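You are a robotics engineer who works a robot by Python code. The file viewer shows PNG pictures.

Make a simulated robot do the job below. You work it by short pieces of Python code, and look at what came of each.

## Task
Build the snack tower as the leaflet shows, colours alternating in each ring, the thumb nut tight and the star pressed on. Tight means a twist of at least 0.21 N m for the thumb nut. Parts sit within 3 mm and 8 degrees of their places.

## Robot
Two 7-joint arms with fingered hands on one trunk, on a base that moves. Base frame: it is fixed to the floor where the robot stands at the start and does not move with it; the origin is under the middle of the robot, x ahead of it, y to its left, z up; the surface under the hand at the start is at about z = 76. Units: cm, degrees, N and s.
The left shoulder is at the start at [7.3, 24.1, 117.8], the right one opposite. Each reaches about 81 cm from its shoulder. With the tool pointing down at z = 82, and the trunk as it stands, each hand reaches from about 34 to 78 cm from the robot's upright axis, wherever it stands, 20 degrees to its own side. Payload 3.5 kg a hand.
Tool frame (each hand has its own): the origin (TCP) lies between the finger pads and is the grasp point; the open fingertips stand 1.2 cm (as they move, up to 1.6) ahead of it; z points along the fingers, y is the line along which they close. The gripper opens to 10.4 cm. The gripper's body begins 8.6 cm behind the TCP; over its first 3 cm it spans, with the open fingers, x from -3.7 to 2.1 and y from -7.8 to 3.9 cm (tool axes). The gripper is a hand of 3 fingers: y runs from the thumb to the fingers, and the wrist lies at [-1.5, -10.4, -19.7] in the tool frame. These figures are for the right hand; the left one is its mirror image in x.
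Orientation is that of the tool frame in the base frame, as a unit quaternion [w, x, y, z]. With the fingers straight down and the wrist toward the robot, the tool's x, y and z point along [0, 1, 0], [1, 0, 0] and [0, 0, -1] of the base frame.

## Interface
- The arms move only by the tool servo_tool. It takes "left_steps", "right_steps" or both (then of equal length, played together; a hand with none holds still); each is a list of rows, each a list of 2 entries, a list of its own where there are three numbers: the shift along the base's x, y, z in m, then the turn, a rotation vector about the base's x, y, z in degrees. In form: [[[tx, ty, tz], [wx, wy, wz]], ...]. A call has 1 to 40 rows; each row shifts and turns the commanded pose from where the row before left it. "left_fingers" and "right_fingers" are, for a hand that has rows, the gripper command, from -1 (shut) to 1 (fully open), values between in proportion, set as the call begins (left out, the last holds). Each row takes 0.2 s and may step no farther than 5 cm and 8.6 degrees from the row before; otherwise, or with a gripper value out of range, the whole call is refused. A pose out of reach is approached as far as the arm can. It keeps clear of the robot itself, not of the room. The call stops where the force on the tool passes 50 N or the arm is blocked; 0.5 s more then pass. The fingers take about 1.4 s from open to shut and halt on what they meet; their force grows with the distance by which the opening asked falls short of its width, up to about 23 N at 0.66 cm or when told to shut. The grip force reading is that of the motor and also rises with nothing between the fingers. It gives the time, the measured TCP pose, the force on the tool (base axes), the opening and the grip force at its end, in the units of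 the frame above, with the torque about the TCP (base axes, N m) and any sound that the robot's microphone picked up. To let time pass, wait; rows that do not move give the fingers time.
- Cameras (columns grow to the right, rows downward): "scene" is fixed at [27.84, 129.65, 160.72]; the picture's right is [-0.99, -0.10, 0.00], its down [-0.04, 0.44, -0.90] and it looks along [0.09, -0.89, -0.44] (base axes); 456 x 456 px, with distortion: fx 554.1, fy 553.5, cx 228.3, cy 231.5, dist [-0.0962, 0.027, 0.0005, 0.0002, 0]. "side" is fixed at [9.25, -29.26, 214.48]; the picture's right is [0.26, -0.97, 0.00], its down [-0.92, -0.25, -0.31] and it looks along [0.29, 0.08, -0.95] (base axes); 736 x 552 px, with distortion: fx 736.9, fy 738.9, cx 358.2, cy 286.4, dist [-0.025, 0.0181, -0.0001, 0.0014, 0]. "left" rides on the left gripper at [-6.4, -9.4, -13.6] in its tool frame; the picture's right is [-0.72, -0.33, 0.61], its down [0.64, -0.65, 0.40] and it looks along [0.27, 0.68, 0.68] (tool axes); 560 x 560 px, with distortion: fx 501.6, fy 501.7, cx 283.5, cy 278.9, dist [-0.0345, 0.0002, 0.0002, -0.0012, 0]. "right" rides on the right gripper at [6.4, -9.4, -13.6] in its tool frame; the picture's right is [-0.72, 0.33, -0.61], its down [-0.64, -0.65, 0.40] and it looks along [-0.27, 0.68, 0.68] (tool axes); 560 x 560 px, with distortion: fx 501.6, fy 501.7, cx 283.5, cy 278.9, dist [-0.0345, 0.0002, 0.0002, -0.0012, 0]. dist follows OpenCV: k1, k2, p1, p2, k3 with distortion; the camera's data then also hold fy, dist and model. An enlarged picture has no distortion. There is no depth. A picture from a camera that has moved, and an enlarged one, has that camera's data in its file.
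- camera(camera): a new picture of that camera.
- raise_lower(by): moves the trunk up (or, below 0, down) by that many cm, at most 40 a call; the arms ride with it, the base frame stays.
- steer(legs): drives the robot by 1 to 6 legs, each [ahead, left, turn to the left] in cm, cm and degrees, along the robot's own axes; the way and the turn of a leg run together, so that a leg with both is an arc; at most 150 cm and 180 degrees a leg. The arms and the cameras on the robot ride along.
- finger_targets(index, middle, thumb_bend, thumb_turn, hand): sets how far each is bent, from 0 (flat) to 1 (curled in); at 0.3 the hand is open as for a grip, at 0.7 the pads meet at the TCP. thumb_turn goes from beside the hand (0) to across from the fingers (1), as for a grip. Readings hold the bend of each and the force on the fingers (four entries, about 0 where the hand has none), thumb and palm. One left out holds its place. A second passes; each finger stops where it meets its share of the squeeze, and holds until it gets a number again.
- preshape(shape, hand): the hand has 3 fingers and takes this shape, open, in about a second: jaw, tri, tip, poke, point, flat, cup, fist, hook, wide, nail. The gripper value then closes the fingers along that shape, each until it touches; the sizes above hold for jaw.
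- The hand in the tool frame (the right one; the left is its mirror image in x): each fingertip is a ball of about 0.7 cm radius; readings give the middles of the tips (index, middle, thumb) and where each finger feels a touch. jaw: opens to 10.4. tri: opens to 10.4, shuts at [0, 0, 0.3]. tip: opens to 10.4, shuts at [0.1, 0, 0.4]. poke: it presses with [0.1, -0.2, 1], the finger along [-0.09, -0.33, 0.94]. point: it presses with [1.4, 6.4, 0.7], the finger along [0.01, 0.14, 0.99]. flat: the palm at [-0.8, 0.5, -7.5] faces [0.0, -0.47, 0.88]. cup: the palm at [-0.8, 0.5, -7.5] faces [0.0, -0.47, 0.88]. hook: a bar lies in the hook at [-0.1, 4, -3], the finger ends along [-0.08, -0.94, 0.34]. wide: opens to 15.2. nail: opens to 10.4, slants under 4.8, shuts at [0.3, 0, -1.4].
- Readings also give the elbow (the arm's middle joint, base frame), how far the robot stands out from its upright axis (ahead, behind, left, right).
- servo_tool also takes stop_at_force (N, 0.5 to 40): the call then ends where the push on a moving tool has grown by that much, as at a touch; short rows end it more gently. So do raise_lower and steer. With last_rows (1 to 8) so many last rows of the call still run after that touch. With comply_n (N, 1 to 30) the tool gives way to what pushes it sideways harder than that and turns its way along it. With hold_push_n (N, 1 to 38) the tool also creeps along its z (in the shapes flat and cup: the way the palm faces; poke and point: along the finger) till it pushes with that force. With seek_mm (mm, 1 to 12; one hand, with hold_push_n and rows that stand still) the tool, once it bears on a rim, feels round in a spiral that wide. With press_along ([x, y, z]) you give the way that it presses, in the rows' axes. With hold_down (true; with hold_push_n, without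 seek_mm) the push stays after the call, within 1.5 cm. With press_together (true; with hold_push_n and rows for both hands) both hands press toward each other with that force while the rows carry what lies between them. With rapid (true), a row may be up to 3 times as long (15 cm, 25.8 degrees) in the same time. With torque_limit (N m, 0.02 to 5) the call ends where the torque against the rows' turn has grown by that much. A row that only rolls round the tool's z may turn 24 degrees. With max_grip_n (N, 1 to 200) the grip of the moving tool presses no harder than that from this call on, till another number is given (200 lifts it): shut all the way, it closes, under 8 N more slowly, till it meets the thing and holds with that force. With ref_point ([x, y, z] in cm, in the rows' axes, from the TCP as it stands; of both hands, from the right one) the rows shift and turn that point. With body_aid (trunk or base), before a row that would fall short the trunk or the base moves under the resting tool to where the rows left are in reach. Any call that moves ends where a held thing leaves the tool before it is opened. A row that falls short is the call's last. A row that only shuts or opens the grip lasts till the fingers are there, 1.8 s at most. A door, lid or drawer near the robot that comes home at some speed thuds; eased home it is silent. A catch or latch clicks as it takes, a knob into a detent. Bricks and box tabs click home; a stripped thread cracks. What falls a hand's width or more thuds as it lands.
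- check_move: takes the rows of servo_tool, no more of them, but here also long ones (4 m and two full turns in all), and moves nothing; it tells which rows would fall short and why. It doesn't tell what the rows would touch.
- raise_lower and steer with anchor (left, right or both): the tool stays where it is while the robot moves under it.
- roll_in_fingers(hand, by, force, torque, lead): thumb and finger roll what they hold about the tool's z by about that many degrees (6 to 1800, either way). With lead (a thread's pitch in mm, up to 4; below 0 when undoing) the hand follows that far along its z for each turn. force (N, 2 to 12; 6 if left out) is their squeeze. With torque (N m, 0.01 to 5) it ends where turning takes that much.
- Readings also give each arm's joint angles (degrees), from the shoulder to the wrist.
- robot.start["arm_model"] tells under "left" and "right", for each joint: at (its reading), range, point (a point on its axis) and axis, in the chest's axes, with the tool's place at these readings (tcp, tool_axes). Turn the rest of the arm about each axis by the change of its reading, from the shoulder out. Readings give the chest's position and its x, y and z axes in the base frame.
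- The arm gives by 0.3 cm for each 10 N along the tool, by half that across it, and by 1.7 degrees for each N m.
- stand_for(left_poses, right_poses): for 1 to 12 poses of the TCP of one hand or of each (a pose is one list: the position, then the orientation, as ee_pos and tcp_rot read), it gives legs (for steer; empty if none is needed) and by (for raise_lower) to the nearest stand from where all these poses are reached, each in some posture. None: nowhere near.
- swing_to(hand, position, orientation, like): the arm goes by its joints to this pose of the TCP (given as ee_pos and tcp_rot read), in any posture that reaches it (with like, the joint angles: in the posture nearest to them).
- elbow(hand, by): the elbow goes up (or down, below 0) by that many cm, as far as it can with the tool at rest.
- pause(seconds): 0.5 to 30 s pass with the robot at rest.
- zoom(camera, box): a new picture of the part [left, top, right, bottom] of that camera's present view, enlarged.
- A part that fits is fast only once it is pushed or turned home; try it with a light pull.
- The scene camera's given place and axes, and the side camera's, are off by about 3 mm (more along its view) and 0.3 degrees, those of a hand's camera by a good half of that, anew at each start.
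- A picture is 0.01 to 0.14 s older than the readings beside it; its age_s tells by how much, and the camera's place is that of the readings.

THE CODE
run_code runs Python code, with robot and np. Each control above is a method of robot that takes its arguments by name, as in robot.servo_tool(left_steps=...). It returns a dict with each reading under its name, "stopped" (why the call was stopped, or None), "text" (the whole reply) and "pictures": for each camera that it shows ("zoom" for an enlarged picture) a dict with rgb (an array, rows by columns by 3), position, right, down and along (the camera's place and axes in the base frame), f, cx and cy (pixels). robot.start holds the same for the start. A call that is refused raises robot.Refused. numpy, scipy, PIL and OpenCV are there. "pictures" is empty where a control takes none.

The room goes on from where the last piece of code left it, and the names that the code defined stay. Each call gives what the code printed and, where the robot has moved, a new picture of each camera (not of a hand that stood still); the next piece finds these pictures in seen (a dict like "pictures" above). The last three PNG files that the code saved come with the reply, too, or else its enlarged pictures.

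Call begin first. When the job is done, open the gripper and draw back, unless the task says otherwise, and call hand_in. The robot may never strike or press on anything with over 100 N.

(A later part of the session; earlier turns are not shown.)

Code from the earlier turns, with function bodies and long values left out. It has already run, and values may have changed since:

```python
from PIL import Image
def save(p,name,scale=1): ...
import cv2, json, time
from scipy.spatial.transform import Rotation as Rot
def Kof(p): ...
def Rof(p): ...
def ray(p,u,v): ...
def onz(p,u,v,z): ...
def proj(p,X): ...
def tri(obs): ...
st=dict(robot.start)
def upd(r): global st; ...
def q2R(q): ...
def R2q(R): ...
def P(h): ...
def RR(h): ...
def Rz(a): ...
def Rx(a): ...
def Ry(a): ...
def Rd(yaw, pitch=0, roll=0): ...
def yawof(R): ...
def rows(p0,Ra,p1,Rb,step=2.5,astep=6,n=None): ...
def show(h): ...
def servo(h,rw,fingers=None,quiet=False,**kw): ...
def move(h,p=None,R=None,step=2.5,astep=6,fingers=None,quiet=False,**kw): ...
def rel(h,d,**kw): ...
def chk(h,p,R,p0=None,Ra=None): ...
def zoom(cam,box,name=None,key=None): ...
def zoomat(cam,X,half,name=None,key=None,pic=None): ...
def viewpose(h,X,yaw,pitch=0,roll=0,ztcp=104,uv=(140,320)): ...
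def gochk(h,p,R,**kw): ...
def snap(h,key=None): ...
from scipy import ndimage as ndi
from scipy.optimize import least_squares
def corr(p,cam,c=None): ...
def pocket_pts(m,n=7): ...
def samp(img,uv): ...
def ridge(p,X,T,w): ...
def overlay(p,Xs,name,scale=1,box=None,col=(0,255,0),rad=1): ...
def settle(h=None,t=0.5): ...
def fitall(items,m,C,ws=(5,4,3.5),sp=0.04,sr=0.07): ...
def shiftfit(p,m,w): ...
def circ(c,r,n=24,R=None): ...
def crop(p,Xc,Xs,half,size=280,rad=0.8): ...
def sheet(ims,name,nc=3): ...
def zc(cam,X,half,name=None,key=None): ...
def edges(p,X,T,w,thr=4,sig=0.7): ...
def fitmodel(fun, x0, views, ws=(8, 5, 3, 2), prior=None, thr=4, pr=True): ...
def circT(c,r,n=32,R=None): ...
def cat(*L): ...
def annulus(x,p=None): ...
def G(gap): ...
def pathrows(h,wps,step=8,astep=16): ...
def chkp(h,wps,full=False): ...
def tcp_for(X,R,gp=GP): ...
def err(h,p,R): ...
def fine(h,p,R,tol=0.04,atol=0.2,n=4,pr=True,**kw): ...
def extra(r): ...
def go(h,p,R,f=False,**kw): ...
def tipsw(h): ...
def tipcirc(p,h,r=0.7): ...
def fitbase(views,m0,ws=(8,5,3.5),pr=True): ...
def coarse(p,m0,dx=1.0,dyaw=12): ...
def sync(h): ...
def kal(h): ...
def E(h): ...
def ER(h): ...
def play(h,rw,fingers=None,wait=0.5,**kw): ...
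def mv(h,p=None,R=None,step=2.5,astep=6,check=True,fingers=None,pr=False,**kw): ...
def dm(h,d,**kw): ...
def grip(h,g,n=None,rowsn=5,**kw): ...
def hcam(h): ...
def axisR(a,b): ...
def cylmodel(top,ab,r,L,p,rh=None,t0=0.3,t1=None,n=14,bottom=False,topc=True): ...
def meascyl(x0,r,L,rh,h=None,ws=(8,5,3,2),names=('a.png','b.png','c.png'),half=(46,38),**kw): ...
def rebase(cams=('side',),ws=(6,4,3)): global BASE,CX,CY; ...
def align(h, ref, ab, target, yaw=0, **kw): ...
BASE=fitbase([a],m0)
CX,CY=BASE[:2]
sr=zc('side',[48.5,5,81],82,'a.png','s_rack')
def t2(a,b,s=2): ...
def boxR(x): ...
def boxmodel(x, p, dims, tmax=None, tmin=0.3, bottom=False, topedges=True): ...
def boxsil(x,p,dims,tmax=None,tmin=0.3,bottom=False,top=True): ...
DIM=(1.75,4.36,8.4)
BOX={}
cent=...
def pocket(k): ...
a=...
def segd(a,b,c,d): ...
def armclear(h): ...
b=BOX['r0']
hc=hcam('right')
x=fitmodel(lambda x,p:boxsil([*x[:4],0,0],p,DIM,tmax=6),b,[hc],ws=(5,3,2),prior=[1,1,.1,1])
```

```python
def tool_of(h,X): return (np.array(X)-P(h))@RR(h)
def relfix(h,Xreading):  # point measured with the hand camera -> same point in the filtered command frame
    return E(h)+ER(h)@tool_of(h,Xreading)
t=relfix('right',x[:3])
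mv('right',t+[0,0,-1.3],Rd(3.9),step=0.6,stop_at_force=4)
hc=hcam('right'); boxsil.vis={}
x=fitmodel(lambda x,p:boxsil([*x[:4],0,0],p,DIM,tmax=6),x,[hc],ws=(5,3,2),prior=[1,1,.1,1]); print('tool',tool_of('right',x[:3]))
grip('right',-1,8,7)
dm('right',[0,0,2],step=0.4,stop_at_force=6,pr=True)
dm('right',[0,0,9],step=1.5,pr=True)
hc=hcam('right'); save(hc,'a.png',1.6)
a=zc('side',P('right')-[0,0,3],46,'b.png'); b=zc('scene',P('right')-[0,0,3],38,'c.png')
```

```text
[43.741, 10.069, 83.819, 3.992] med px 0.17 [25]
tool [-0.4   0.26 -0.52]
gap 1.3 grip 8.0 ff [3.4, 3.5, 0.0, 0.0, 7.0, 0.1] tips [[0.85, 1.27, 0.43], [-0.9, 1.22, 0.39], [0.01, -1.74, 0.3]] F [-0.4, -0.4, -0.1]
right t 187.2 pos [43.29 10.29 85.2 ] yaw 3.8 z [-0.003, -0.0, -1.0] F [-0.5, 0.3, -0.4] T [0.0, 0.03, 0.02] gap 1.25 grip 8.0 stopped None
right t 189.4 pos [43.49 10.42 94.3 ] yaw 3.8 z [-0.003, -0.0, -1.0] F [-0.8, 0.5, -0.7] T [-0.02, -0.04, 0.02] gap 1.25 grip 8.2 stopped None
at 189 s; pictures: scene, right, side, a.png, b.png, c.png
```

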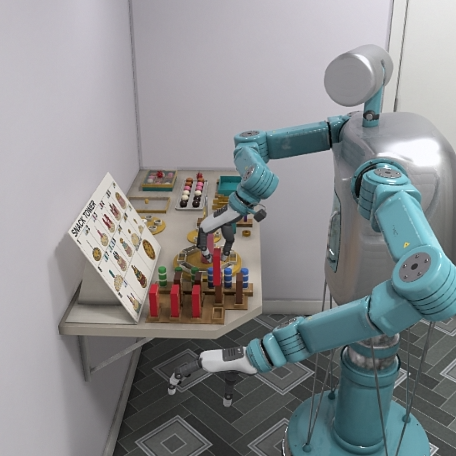

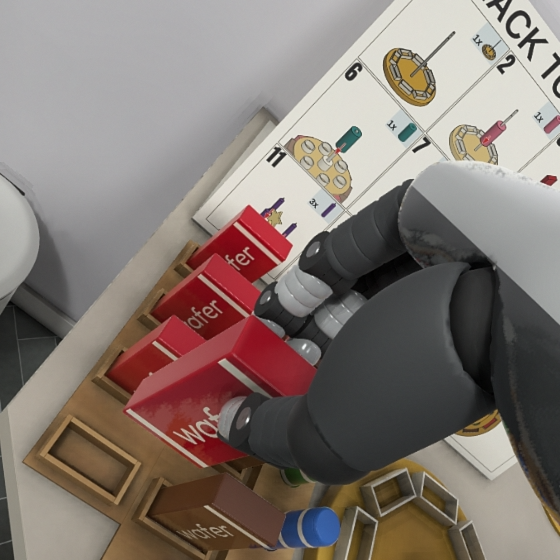

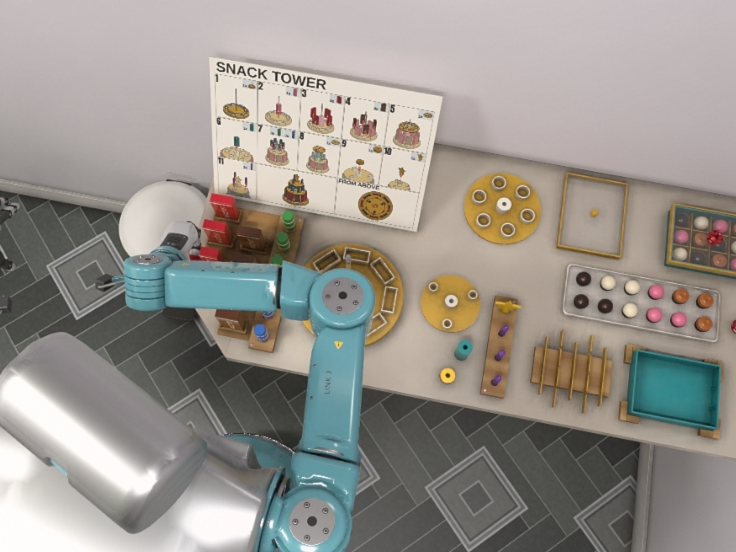

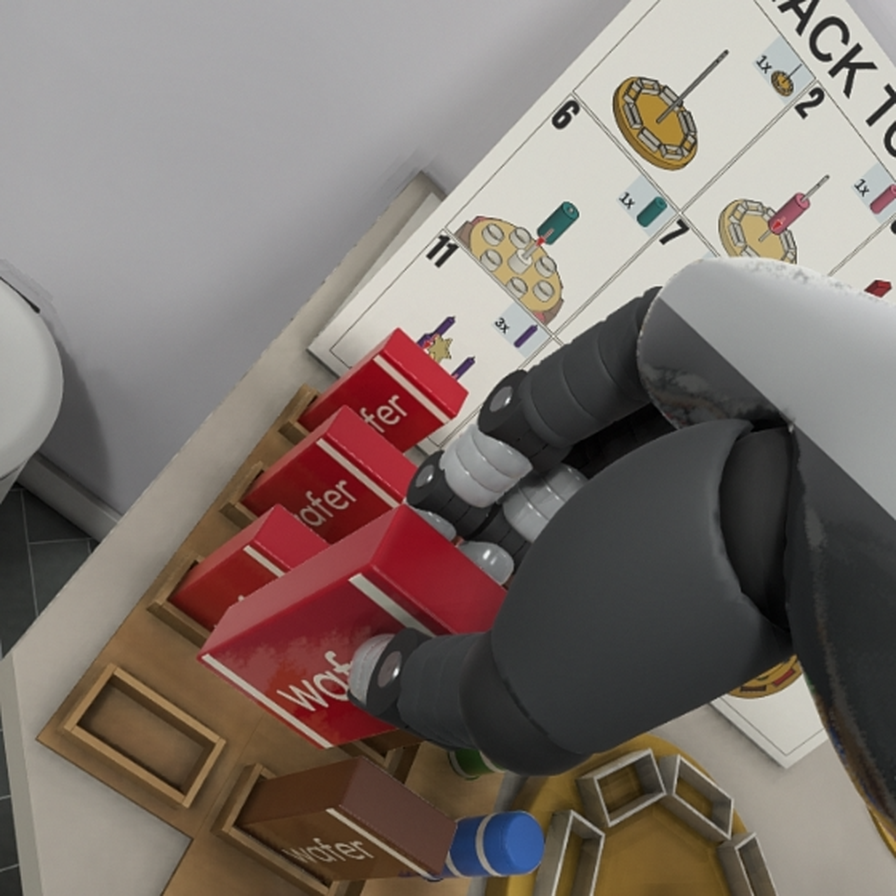

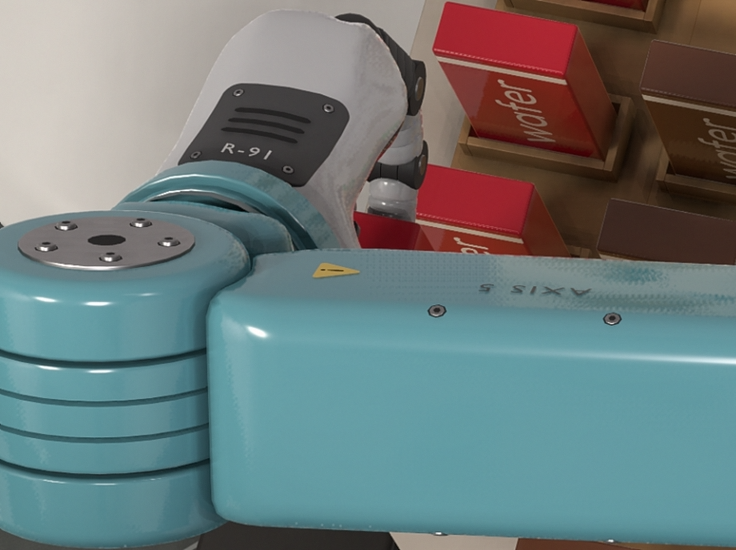

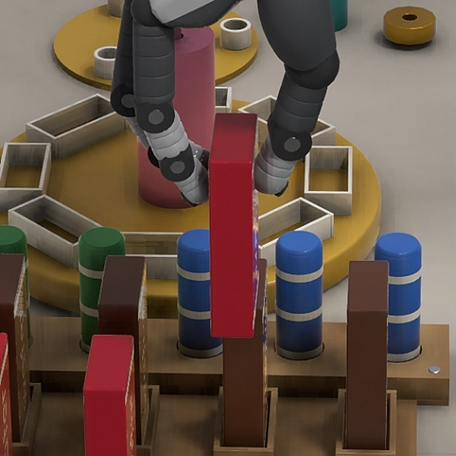

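```python
pc,a=pocket(4); Rk=Rd(a-180); print(pc,a)
w=[([41.5,-5,94.3],Rk),([pc[0],pc[1],93],Rk),([pc[0],pc[1],87.6],Rk),([pc[0],pc[1],84.6],Rk)]
ok,t=chkp('right',w); print(ok,t)
if ok:
    for p,R in w[:3]: mv('right',p,R,step=1.5)
    armclear('right')
    hc=hcam('right'); save(hc,'a.png',1.6)
    a=zc('side',P('right')-[0,0,5],46,'b.png'); b=zc('scene',P('right')-[0,0,5],38,'c.png')
```

```text
[ 41.8  -17.38  79.  ] 184.82265354731535
True every row is in reach
right wrist [ 31. -20. 107.] elbow [ 26. -47. 111.] forearm-rod 20.0 J [80.1, 54.4, -95.7, 137.1, 30.2, -78.9, 85.2]
at 197 s; pictures: scene, right, side, a.png, b.png, c.png
```

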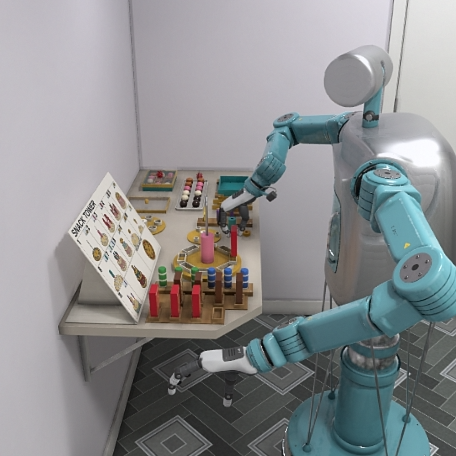

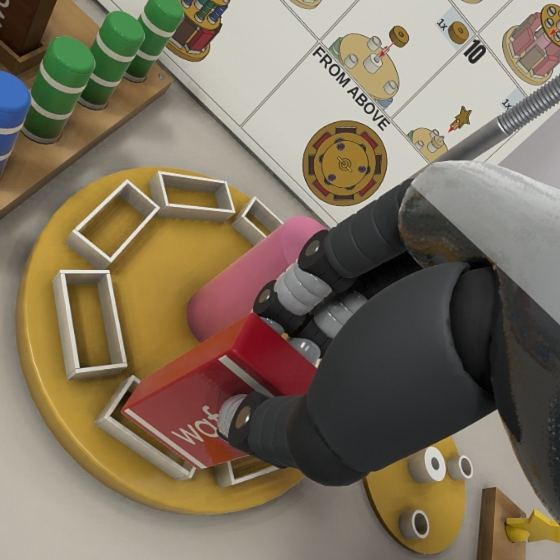

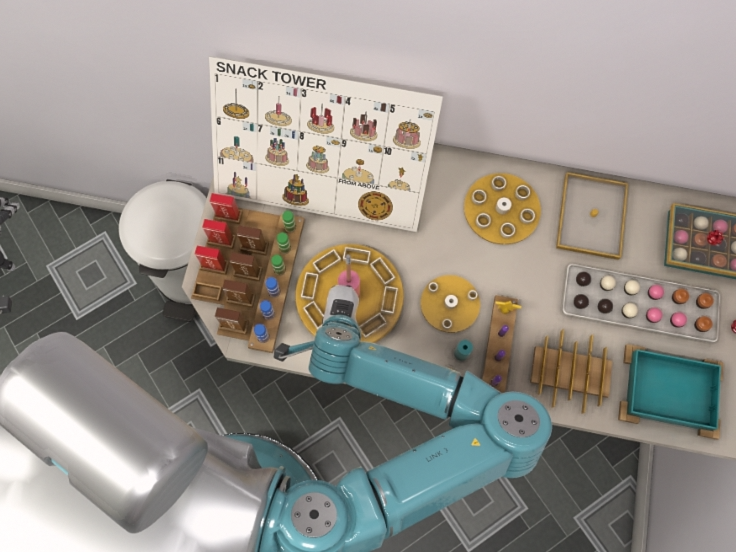

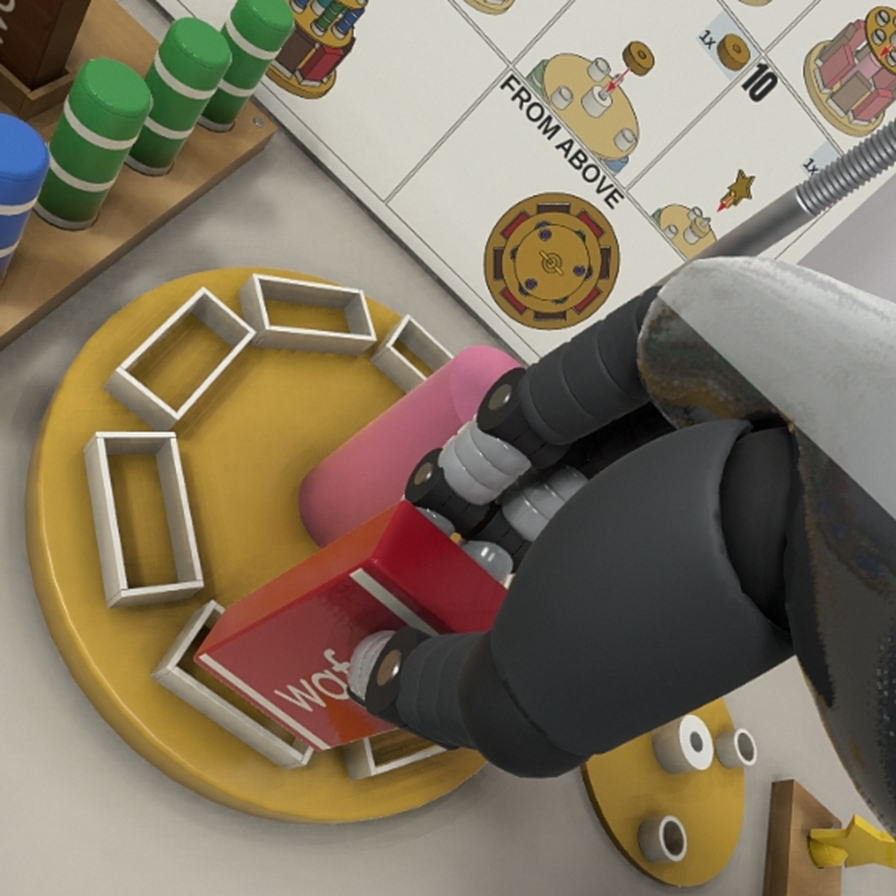

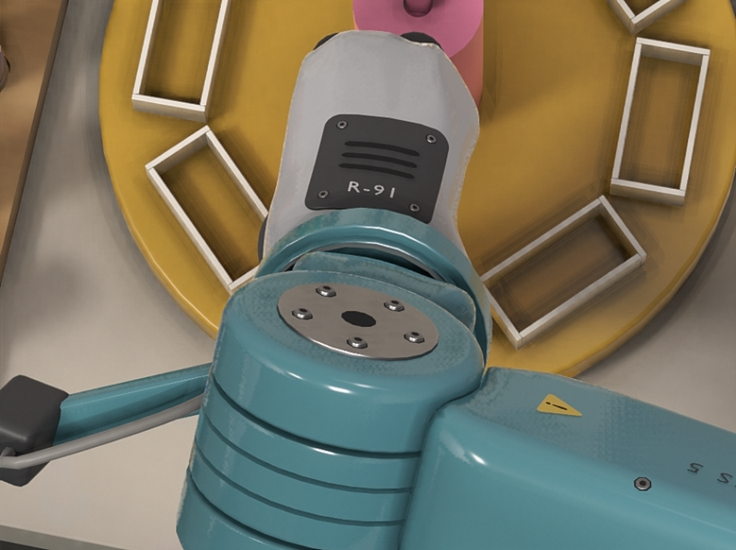

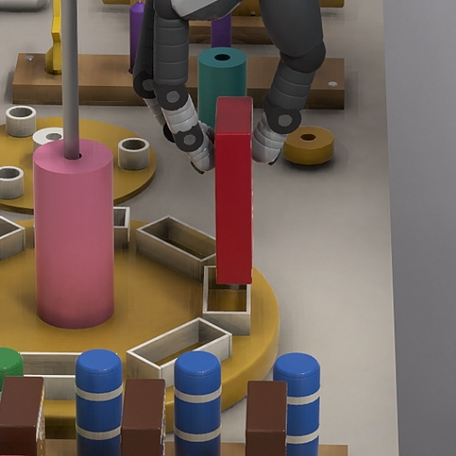

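```python
THUMB=np.array([(213,405),(245,386),(300,388),(316,356),(346,312),(400,274),(560,255),(560,560),(330,560),(286,470),(238,461),(213,432)],np.float32)
FING=np.array([(248,315),(258,285),(296,262),(302,235),(405,175),(425,155),(560,175),(560,330),(330,380),(285,350)],np.float32)
def hpoly(h,poly): 
    q=poly.copy()
    if h=='left': q[:,0]=567-q[:,0]
    return q
def inpoly(poly,uv,margin=0): 
    poly=np.asarray(poly,np.float32)
    return np.array([cv2.pointPolygonTest(poly,(float(u),float(v)),True)>-margin for u,v in uv])
def boxcorners(x,dims=DIM):
    R=boxR(x); t,w,L=dims
    return np.array([np.array(x[:3])+R@[sx*t/2,sy*w/2,-l] for sx in(-1,1) for sy in(-1,1) for l in(0,L)])
def hull(p,X): return cv2.convexHull(proj(p,X).astype(np.float32))[:,0,:]
PLACED={}
def occluders(p,held=None):
    H=[hull(p,np.concatenate([circ([CX,CY,77.8],2.0),circ([CX,CY,86.5],2.0)]))]
    for x in PLACED.values(): H.append(hull(p,boxcorners(x)))
    if held is not None: H.append(hull(p,boxcorners(held)))
    return H
def pnp(p,h,held=None,ws=(7,5,4),pr=True):
    X,T=pocket_pts(BASE); uv0=proj(p,X)
    keep=(uv0>8).all(1)&(uv0<552).all(1)&((X-np.array(p['position']))@Rof(p)[2]>5)
    for H in occluders(p,held)+[hpoly(h,THUMB),hpoly(h,FING)]: keep&=~inpoly(H,uv0,6)
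    X,T=X[keep],T[keep]; c=np.zeros(6)
    for w in ws:
        uv,n,ok=ridge(corr(p,h,c),X,T,w)
        f=lambda c:np.r_[(((proj(corr(p,h,c),X)-uv)*n).sum(1))[ok]/0.5,c/np.array([.1,.1,.1,.1,.1,.1])]
        s=least_squares(f,c,loss='soft_l1',f_scale=2 if w>5 else 1); c=s.x
    if pr: print('pnp',c.round(2).tolist(),'n',ok.sum(),'med px %.2f'%(np.median(abs(s.fun))*.5))
    return corr(p,h,c),X[ok]
def fitm(fun,x0,views,masks,ws,prior,wts=None,thr=4):
    x=np.array(x0,float); x00=x.copy(); wts=wts or [1]*len(views)
    for w in ws:
        obs=[]
        for p,ms in zip(views,masks):
            X,T=fun(x,p); uv,n,ok=edges(p,X,T,w,thr); u0=proj(p,X)
            for H in ms: ok&=~inpoly(H,u0,2)
            obs.append((uv,n,ok))
        def res(x):
            o=[k*(((proj(p,fun(x,p)[0])-uv)*n).sum(1))[ok] for k,p,(uv,n,ok) in zip(wts,views,obs)]
            e=np.concatenate(o); fs=max(.5,w/5); e=np.sign(e)*np.sqrt(np.log1p((e/fs)**2))*fs/0.4
            return np.r_[e,(x-x00)/np.array(prior)]
        s=least_squares(res,x); x=s.x
    sdv=np.sqrt(np.diag(np.linalg.inv(s.jac.T@s.jac)))
    print(' fit',x.round(2).tolist(),'sd',sdv.round(2).tolist(),'med px %.2f'%(np.median(abs(s.fun))*.4),[int(o[2].sum()) for o in obs])
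    return x
def box_from_tool(h,pt=(0,-.2,-1.3),tang=False):
    R=RR(h); return np.array([*(P(h)+R@np.array(pt)),yawof(R)+(90 if tang else 0),0,0])
def botc(x): return np.array(x[:3])-DIM[2]*boxR(x)[:,2]
x0=box_from_tool('right'); hp,Xk=pnp(hc,'right',x0)
fb=lambda x,p:boxsil(x,p,DIM,bottom=True)
boxsil.vis={}
x1=fitm(fb,x0,[hp],[[hpoly('right',THUMB)]],(8,5,3,2),[.3,.3,.1,1.5,2,2]); print(botc(x1)-pc)
x2=fitm(fb,x1,[hp,b],[[hpoly('right',THUMB)],[]],(5,3,2),[.3,.3,.3,1.5,2,2]); print(botc(x2)-pc)
overlay(hp,np.concatenate([fb(x2,hp)[0],Xk]),'a.png',1.8,rad=.8); overlay(b,fb(x2,b)[0],'b.png',2,rad=.8)
```

```text
pnp [-0.05, 0.01, 0.04, -0.05, 0.04, 0.07] n 77 med px 0.10
 fit [41.39, -17.33, 89.01, 3.57, 0.2, -0.83] sd [0.05, 0.02, 0.05, 0.23, 0.12, 0.18] med px 0.17 [44]
[-0.29  0.07  1.61]
 fit [41.54, -17.39, 88.88, 4.75, 0.85, 0.92] sd [0.01, 0.01, 0.01, 0.11, 0.09, 0.05] med px 0.22 [40, 64]
[-0.39  0.11  1.48]
at 197 s; pictures: a.png, b.png
```

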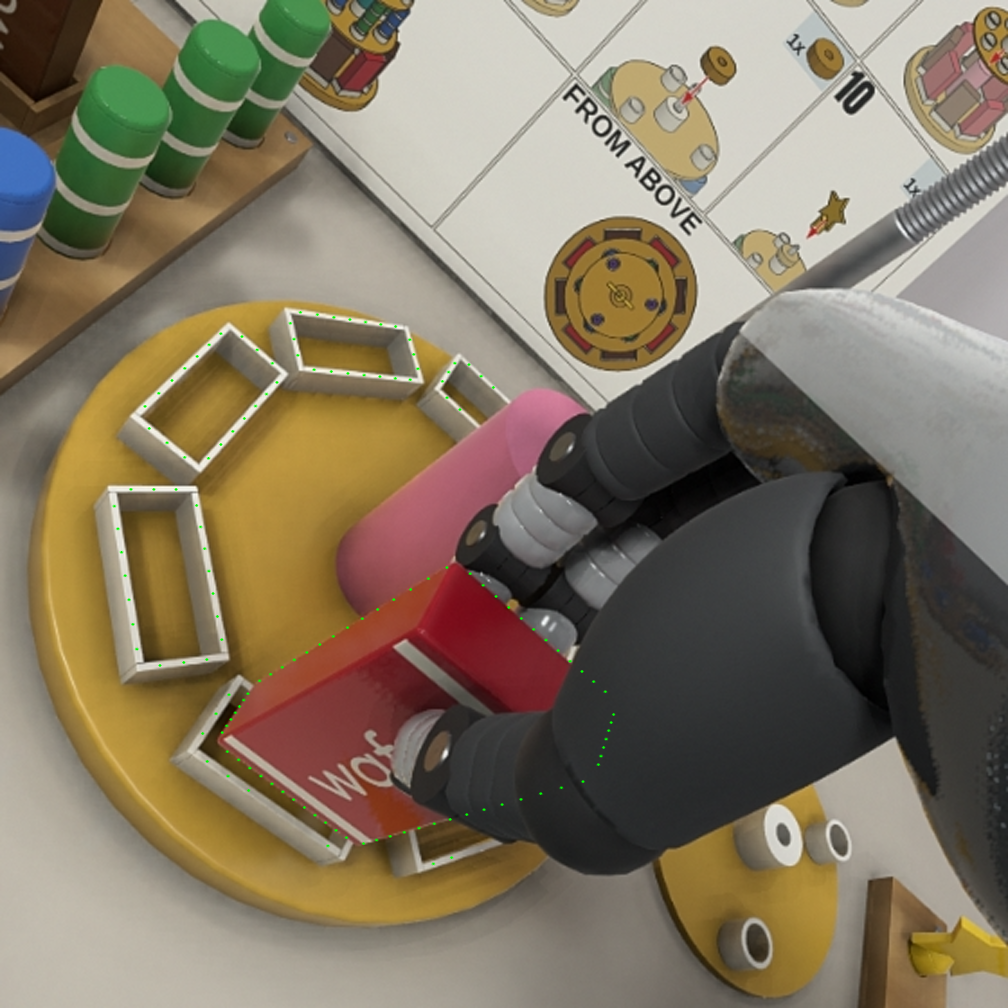

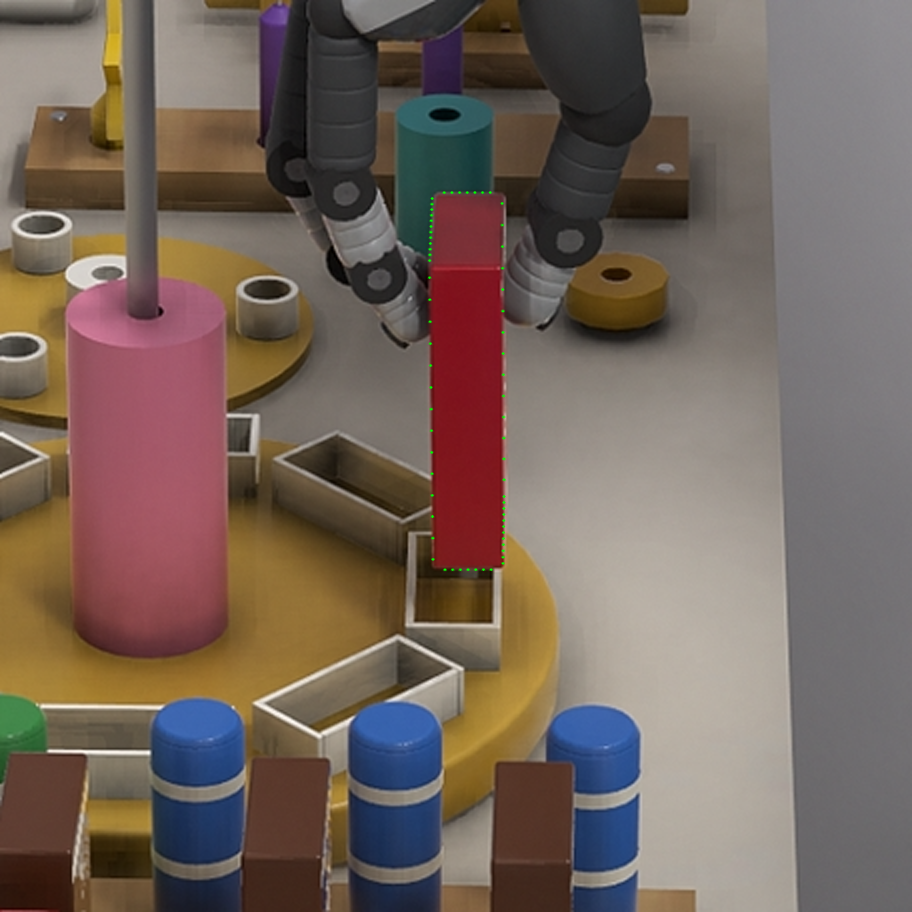

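```python
xx=fitm(lambda x,p:boxsil(x,p,x[6:9],bottom=True),[*x2,*DIM],[hp,b],[[hpoly('right',THUMB)],[]],(3,2,2),[.3,.3,.3,1.5,2,2,.1,.1,.2])
DIM=tuple(xx[6:9]); print(DIM, xx[:3]-DIM[2]*boxR(xx)[:,2]-pc)
x1=fitm(fb,xx[:6],[hp],[[hpoly('right',THUMB)]],(3,2),[.3,.3,.1,1.5,2,2]); print(botc(x1)-pc)
def wrap(a,per=180): return (a+per/2)%per-per/2
def boxalign(h,x,k,dz,gain=1.0,**kw):
    pc,a=pocket(k); dy=wrap(a-x[3]); E0,R0_=E(h),ER(h)
    bt=botc(x); Rc=Rz(dy*gain)@axisR(*(gain*x[4:6])).T
    tg=pc+[0,0,dz]
    mv(h,tg+Rc@(E0-bt),Rc@R0_,step=0.5,**kw)
    return np.array([*(tg+Rc@(x[:3]-bt)),x[3]+dy*gain,*((1-gain)*x[4:6])])
def measbox(h,x0,k,cams=('scene',),ws=(6,4,3,2),pic=True,tp=2,masks=None):
    hc=hcam(h); hp,Xk=pnp(hc,h,x0); boxsil.vis={}
    vs=[hp]+[zc(c,np.array(x0[:3])-[0,0,5],46 if c=='side' else 38) for c in cams]
    ms=[[hpoly(h,THUMB)]]
    for v in vs[1:]:
        ms.append([hull(v,boxcorners(o)) for o in list(PLACED.values()) if np.linalg.norm(o[:3]-v['position'])<np.linalg.norm(x0[:3]-v['position'])])
    x=fitm(fb,x0,vs,ms,ws,[.3,.3,.15,1.5,tp,tp]); pc,a=pocket(k); d=botc(x)-pc
    print(' foot-pocket',d,'radial/tang',(Rz(a).T@d)[:2],'yaw err %.2f'%wrap(x[3]-a),'tilt',x[4:6])
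    if pic:
        ims=[crop(hp,np.array(x[:3])-[0,0,5],np.concatenate([fb(x,hp)[0],Xk]),150,600)]+[crop(v,np.array(x[:3])-[0,0,4.5],np.concatenate([fb(x,v)[0],pocket_pts(BASE)[0][20*k:20*k+20]]),170 if v['rgb'].shape[1]<500 else 220,600) for v in vs[1:]]
        sheet(ims,'m.png',len(ims))
    return x
x=boxalign('right',xx[:6],4,0.4)
x=measbox('right',x,4)
```

```text
fit [41.55, -17.41, 88.87, 4.63, 0.97, 0.98, 1.73, 4.39, 8.37] sd [0.01, 0.01, 0.01, 0.16, 0.09, 0.09, 0.01, 0.01, 0.01] med px 0.18 [35, 65]
(np.float64(1.7338971434945127), np.float64(4.393454833652186), np.float64(8.369689309435893)) [-0.39  0.11  1.5 ]
 fit [41.48, -17.39, 88.92, 3.98, 0.88, -0.27] sd [0.06, 0.02, 0.07, 0.41, 0.11, 0.25] med px 0.22 [39]
[-0.28  0.12  1.55]
pnp [-0.04, 0.03, -0.04, -0.03, 0.07, 0.01] n 73 med px 0.10
 fit [41.89, -17.44, 87.85, 4.74, 1.47, 0.48] sd [0.01, 0.01, 0.01, 0.1, 0.11, 0.05] med px 0.28 [44, 66]
 foot-pocket [0.02 0.15 0.48] radial/tang [-0.03 -0.15] yaw err -0.08 tilt [1.47 0.48]
at 198 s; pictures: scene, right, side, m.png
```

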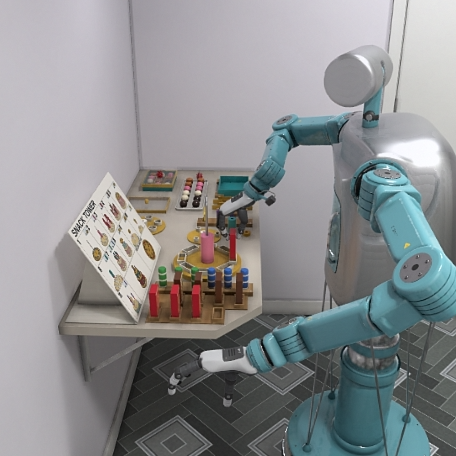

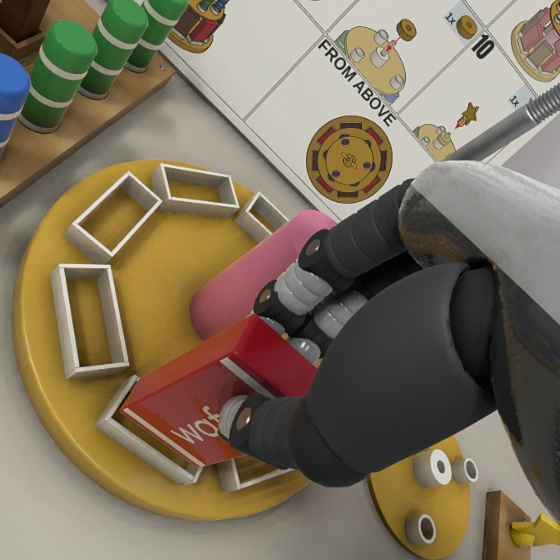

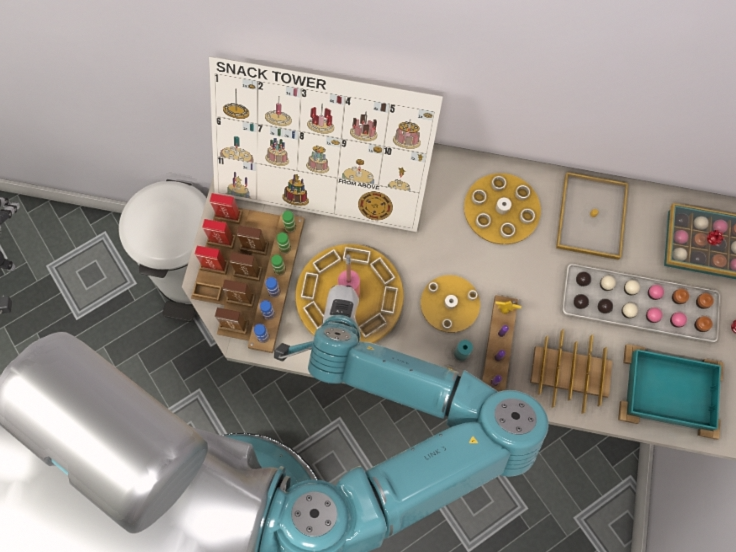

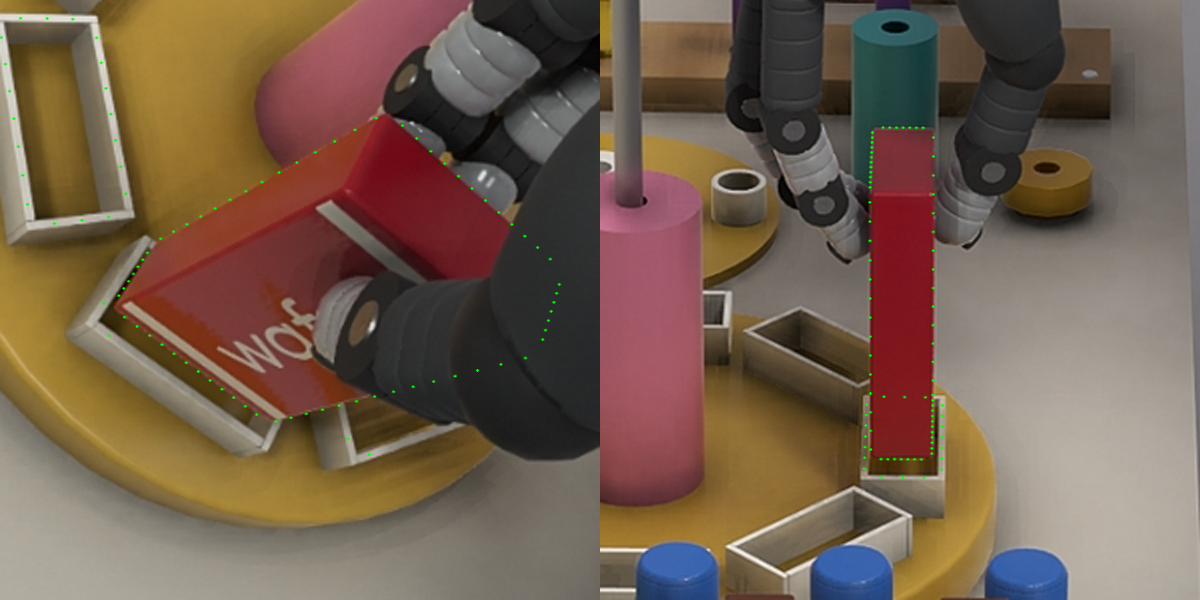

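```python
print(Rot.from_matrix(RR('right')@Rk.T).as_rotvec(degrees=True),Rot.from_matrix(ER('right')@Rk.T).as_rotvec(degrees=True))
hc=hcam('right'); hp,Xk=pnp(hc,'right',x)
dC=None
hz=zoom('right',[90,350,250,510]); 
def samepose(z,p):
    q=dict(z)
    for k in('position','right','down','along'): q[k]=p[k]
    return q
hz=samepose(hz,hp); boxsil.vis={}
overlay(hz,np.concatenate([fb(x,hz)[0],pocket_pts(BASE)[0]]),'a.png',1.6,rad=1)
b=zc('scene',botc(x),20); overlay(b,np.concatenate([fb(x,b)[0],pocket_pts(BASE)[0]]),'b.png',1.6,rad=1)
```

```text
[-0.62 -0.67  0.12] [-0.84 -0.91  0.21]
pnp [-0.05, 0.02, -0.02, -0.03, 0.05, 0.03] n 75 med px 0.11
at 198 s; pictures: a.png, b.png
```

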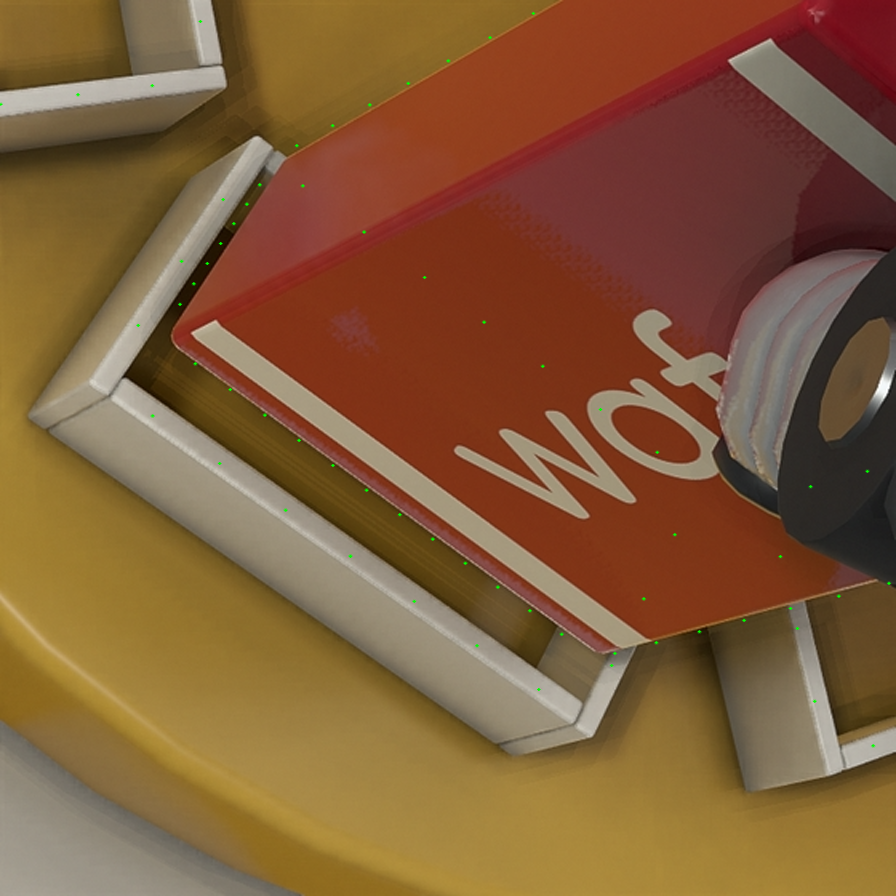

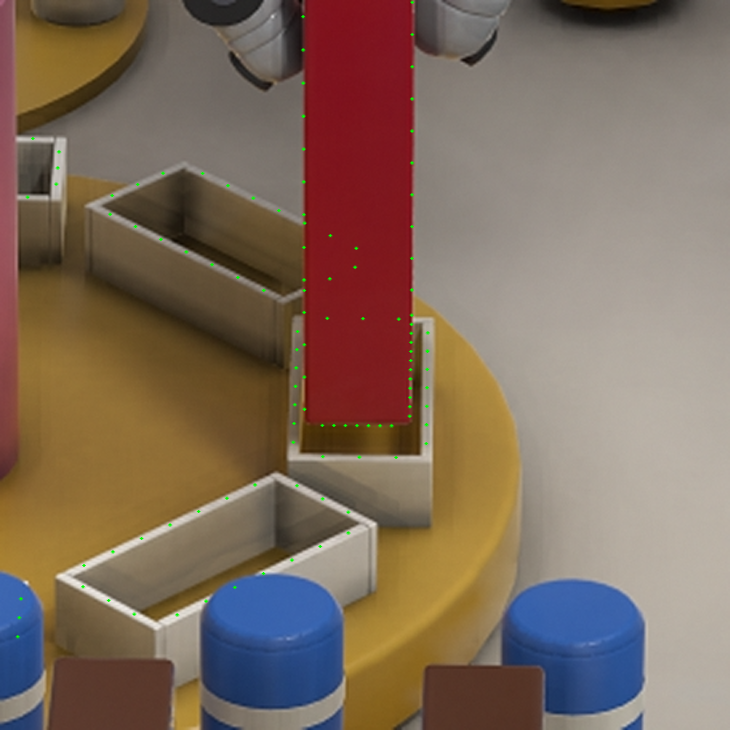

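```python
def chans(p):
    if '_ch' not in p:
        I=np.stack([ndi.gaussian_filter(p['rgb'][...,k].astype(float),0.7) for k in range(3)],-1)
        R_,G_,B_=I[...,0],I[...,1],I[...,2]; s=R_+G_+B_+15
        p['_ch']={'red':300*(R_-G_)/(R_+G_+15),'white':B_,'dark':-(R_+G_+B_)/3,'bright':(R_+G_+B_)/3,'I':I,
                  'green':300*(G_-(R_+B_)/2*0-R_)/s,'blue':300*(B_-R_)/s,'purple':300*((R_+B_)/2-G_)/s,'yellow':300*((R_+G_)/2-B_)/s}
    return p['_ch']
def edges2(p,X,T,D,kinds,w,thr=4):
    ch=chans(p); uv=proj(p,X); t=proj(p,X+0.02*T)-uv; t/=np.linalg.norm(t,axis=1)[:,None]+1e-9; n=np.stack([-t[:,1],t[:,0]],1)
    sg=np.sign(((proj(p,X+0.02*D)-uv)*n).sum(1)); sg[sg==0]=1; n*=sg[:,None]
    s=np.arange(-w,w+.01,0.15); Q=uv[:,None,:]+s[None,:,None]*n[:,None,:]; g=np.zeros(Q.shape[:2]); kinds=np.array(kinds)
    for k in set(kinds):
        i=kinds==k
        if k=='any':
            pr=np.stack([samp(ch['I'][...,c],Q[i]) for c in range(3)],-1); g[i]=np.linalg.norm(np.gradient(pr,0.15,axis=1),axis=2)
        else: g[i]=np.gradient(samp(ch[k],Q[i]),0.15,axis=1)
    k=(g*np.exp(-0.25*(s/w)**2)).argmax(1); H,W=p['rgb'].shape[:2]
    ok=(k>0)&(k<len(s)-1)&(g.max(1)>thr)&(uv[:,0]>w)&(uv[:,0]<W-w)&(uv[:,1]>w)&(uv[:,1]<H-w)
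    return uv+s[k][:,None]*n,n,ok
def pxcm(p,X): return p['f']/((np.array(X)-p['position'])@Rof(p)[2])
def fit2(fun,x0,views,masks,wcm,prior,sig=0.015,thr=4,pr=True,xprior=None):
    # fun(x,p,stage)->X,T,D,kinds ; windows in cm
    x=np.array(x0,float); x00=x.copy() if xprior is None else np.array(xprior,float)
    for stage,wc in enumerate(wcm):
        obs=[]
        for p,ms in zip(views,masks):
            X,T,D,K=fun(x,p,stage)
            if len(X)==0: obs.append(None); continue
            sc=pxcm(p,X.mean(0)); uv,n,ok=edges2(p,X,T,D,K,max(1.6,wc*sc),thr); u0=proj(p,X)
            for H in ms: ok&=~inpoly(H,u0,2)
            obs.append((uv,n,ok,sc))
        def res(x):
            e=np.concatenate([(((proj(p,fun(x,p,stage)[0])-o[0])*o[1]).sum(1))[o[2]]/o[3] for p,o in zip(views,obs) if o is not None])
            fs=max(sig,wc/5); e=np.sign(e)*np.sqrt(np.log1p((e/fs)**2))*fs/max(sig,wc/8)
            return np.r_[e,(x-x00)/np.array(prior)]
        s=least_squares(res,x); x=s.x
    sdv=np.sqrt(np.diag(np.linalg.inv(s.jac.T@s.jac)))
    if pr: print(' fit',x.round(2).tolist(),'sd',sdv.round(2).tolist(),'med mm %.2f'%(np.median(abs(s.fun))*sig*10),[int(o[2].sum()) for o in obs if o is not None])
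    return x
def silD(x,p,dims,kind,**kw):
    X,T=boxsil(x,p,dims,**kw); c=np.array(x[:3])-dims[2]/2*boxR(x)[:,2]
    return X,T,c-X,[kind]*len(X)
def polyto(poly,p,z): # polygon of native picture p -> zoom picture z (same pose)
    return proj(z,[p['position']+20*ray(p,u,v)[1] for u,v in poly])
hz=samepose(zoom('right',[95,290,335,490]),hp); b=zc('scene',np.array(x[:3])-[0,0,4.5],38); boxsil.vis={}
xx=fit2(lambda x,p,s:silD(x,p,x[6:9],'red',bottom=True),[*x[:4],0.3,0.3,*DIM],[hz,b],[[polyto(THUMB,hp,hz)],[]],(.25,.12,.06,.05),[.3,.3,.3,1.5,2,2,.1,.1,.2])
print(xx[:3]-xx[8]*boxR(xx)[:,2]-pc)
overlay(hz,boxsil(xx,hz,xx[6:9],bottom=True)[0],'a.png',1.8,rad=1)
# rectified thumb-side face
R=boxR(xx); sgn=np.sign((hz['position']-xx[:3])@R[:,0]); tt,ww,LL=xx[6:9]
yy,zz=np.meshgrid(np.arange(-2.5,2.5,.01),np.arange(-.3,8.7,.01))
Xf=xx[:3]+sgn*0.9*R[:,0]+yy.reshape(-1,1)*R[:,1]-zz.reshape(-1,1)*R[:,2]
uv=proj(hz,Xf).reshape(*yy.shape,2).astype(np.float32); face=cv2.remap(hz['rgb'].astype(np.uint8),uv[...,0],uv[...,1],cv2.INTER_CUBIC); Image.fromarray(face).save('b.png')
for yv in(-1.8,-1.2,0,1.8):
    col=face[:,int((yv+2.5)*100),2].astype(float); on=col>100; print(yv,(np.where(np.diff(on.astype(int))!=0)[0]*.01-.3+.005).round(2))
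```

```text
fit [41.89, -17.45, 87.84, 4.97, 1.21, 0.28, 1.72, 4.42, 8.32] sd [0.01, 0.01, 0.01, 0.13, 0.11, 0.07, 0.01, 0.02, 0.01] med mm 0.06 [43, 66]
[0.05 0.1  0.53]
-1.8 [7.52 7.94 8.25 8.28]
-1.2 [7.54 7.94 8.24 8.28]
0 [2.68 3.22 3.26 3.64 3.76 3.92 4.32 4.54 5.1  5.28 5.5  5.68 5.98 6.14 6.16 6.34 6.64 6.82 7.54 7.94]
1.8 [0.39 0.8  7.54 7.96]
at 198 s; pictures: a.png, b.png
```

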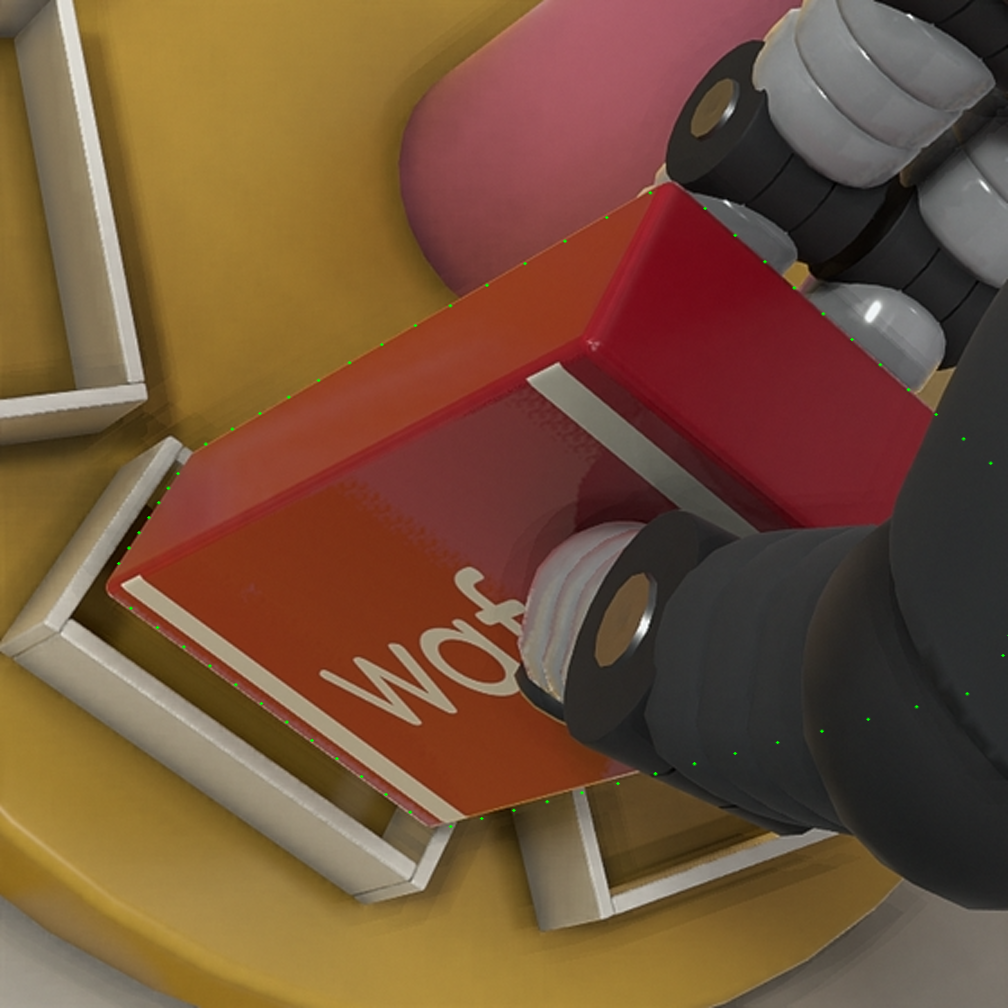

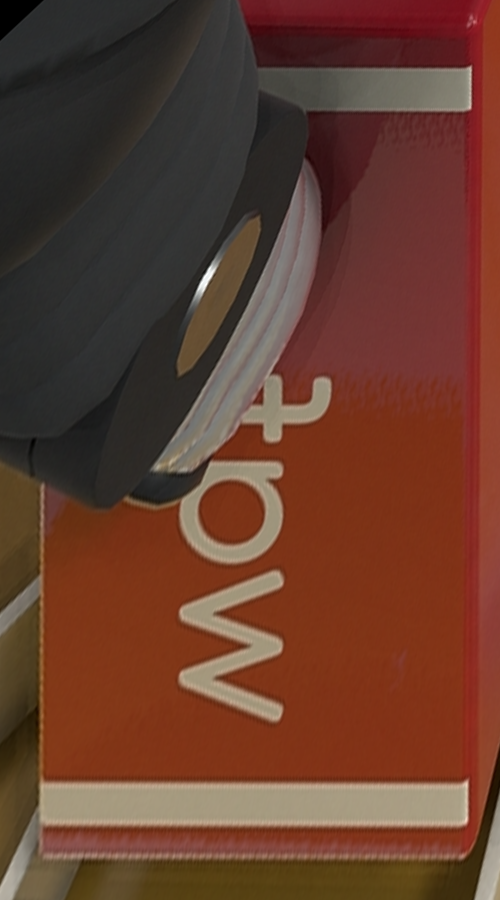

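```python
def rbox(x,p,stage,par,kind,stripes=True,tmax=None,bottom=True,sil_from=1):
    t,w,L,r,sw,so=par; R=boxR(x); ex,ey,ez=R.T; c=np.array(x[:3]); cam=np.array(p['position']); out=[]
    if stage>=sil_from or not stripes:
        X,T=boxsil([*(c-r*ez),*x[3:6]],p,(t-2*r,w-2*r,L-2*r),bottom=bottom,tmax=tmax)
        n=np.cross(T,X-cam); n/=np.linalg.norm(n,axis=1)[:,None]; n*=np.sign(((X-(c-L/2*ez))*n).sum(1))[:,None]
        out.append((X+r*n,T,-n,[kind]*len(X)))
    if stripes:
        s=np.sign((cam-c)@ex); f=c+s*(t/2+so)*ex
        for z0,z1 in((.05*L,.10*L),(.90*L,.95*L))[:2 if bottom else 1]:
            uu=np.linspace(-1.85,1.85,12)[:,None]
            out.append((f-z0*ez+uu*ey,np.tile(ey,(12,1)),np.tile(-ez,(12,1)),['white']*12))
            out.append((f-z1*ez+uu*ey,np.tile(ey,(12,1)),np.tile(ez,(12,1)),['white']*12))
            zz=np.linspace(z0+.13,z1-.13,3)[:,None]
            for sy in([np.sign((cam-c)@ey)]):
                out.append((f-zz*ez+sy*sw*ey,np.tile(ez,(3,1)),np.tile(-sy*ey,(3,1)),['white']*3))
    return [np.concatenate([o[i] for o in out]) for i in range(4)]
f=lambda x,p,s:rbox(x,p,s+1,x[6:12],'red',stripes=p['rgb'].shape[0]==560)
xx2=fit2(f,[*xx[:6],1.76,4.42,8.38,.1,2.12,0.01],[hz,b],[[polyto(THUMB,hp,hz)],[]],(.12,.06,.05,.04),[.3,.3,.3,1.5,2,2,.1,.1,.2,.03,.1,.01])
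print(xx2[6:].round(3).tolist(),xx2[:3]-xx2[8]*boxR(xx2)[:,2]-pc)
BP=tuple(xx2[6:12]); DIM=BP[:3]
x1=fit2(lambda x,p,s:rbox(x,p,s,BP,'any'),box_from_tool('right'),[hz],[[polyto(THUMB,hp,hz)]],(.3,.12,.06,.04),[.3,.3,.3,1.5,2,2]); print(botc(x1)-pc)
overlay(hz,f(xx2,hz,1)[0],'a.png',1.8,rad=1); overlay(b,f(xx2,b,1)[0],'b.png',2,rad=1)
```

```text
fit [41.88, -17.41, 87.9, 5.17, 1.03, 0.24, 1.74, 4.42, 8.44, 0.12, 2.17, 0.03] sd [0.01, 0.01, 0.01, 0.1, 0.07, 0.05, 0.01, 0.02, 0.01, 0.01, 0.01, 0.01] med mm 0.04 [82, 66]
[1.744, 4.423, 8.439, 0.12, 2.169, 0.025] [0.05 0.12 0.47]
 fit [41.85, -17.39, 87.94, 4.96, 0.89, 0.15] sd [0.02, 0.01, 0.03, 0.12, 0.06, 0.09] med mm 0.04 [83]
[0.03 0.11 0.5 ]
at 198 s; pictures: a.png, b.png
```

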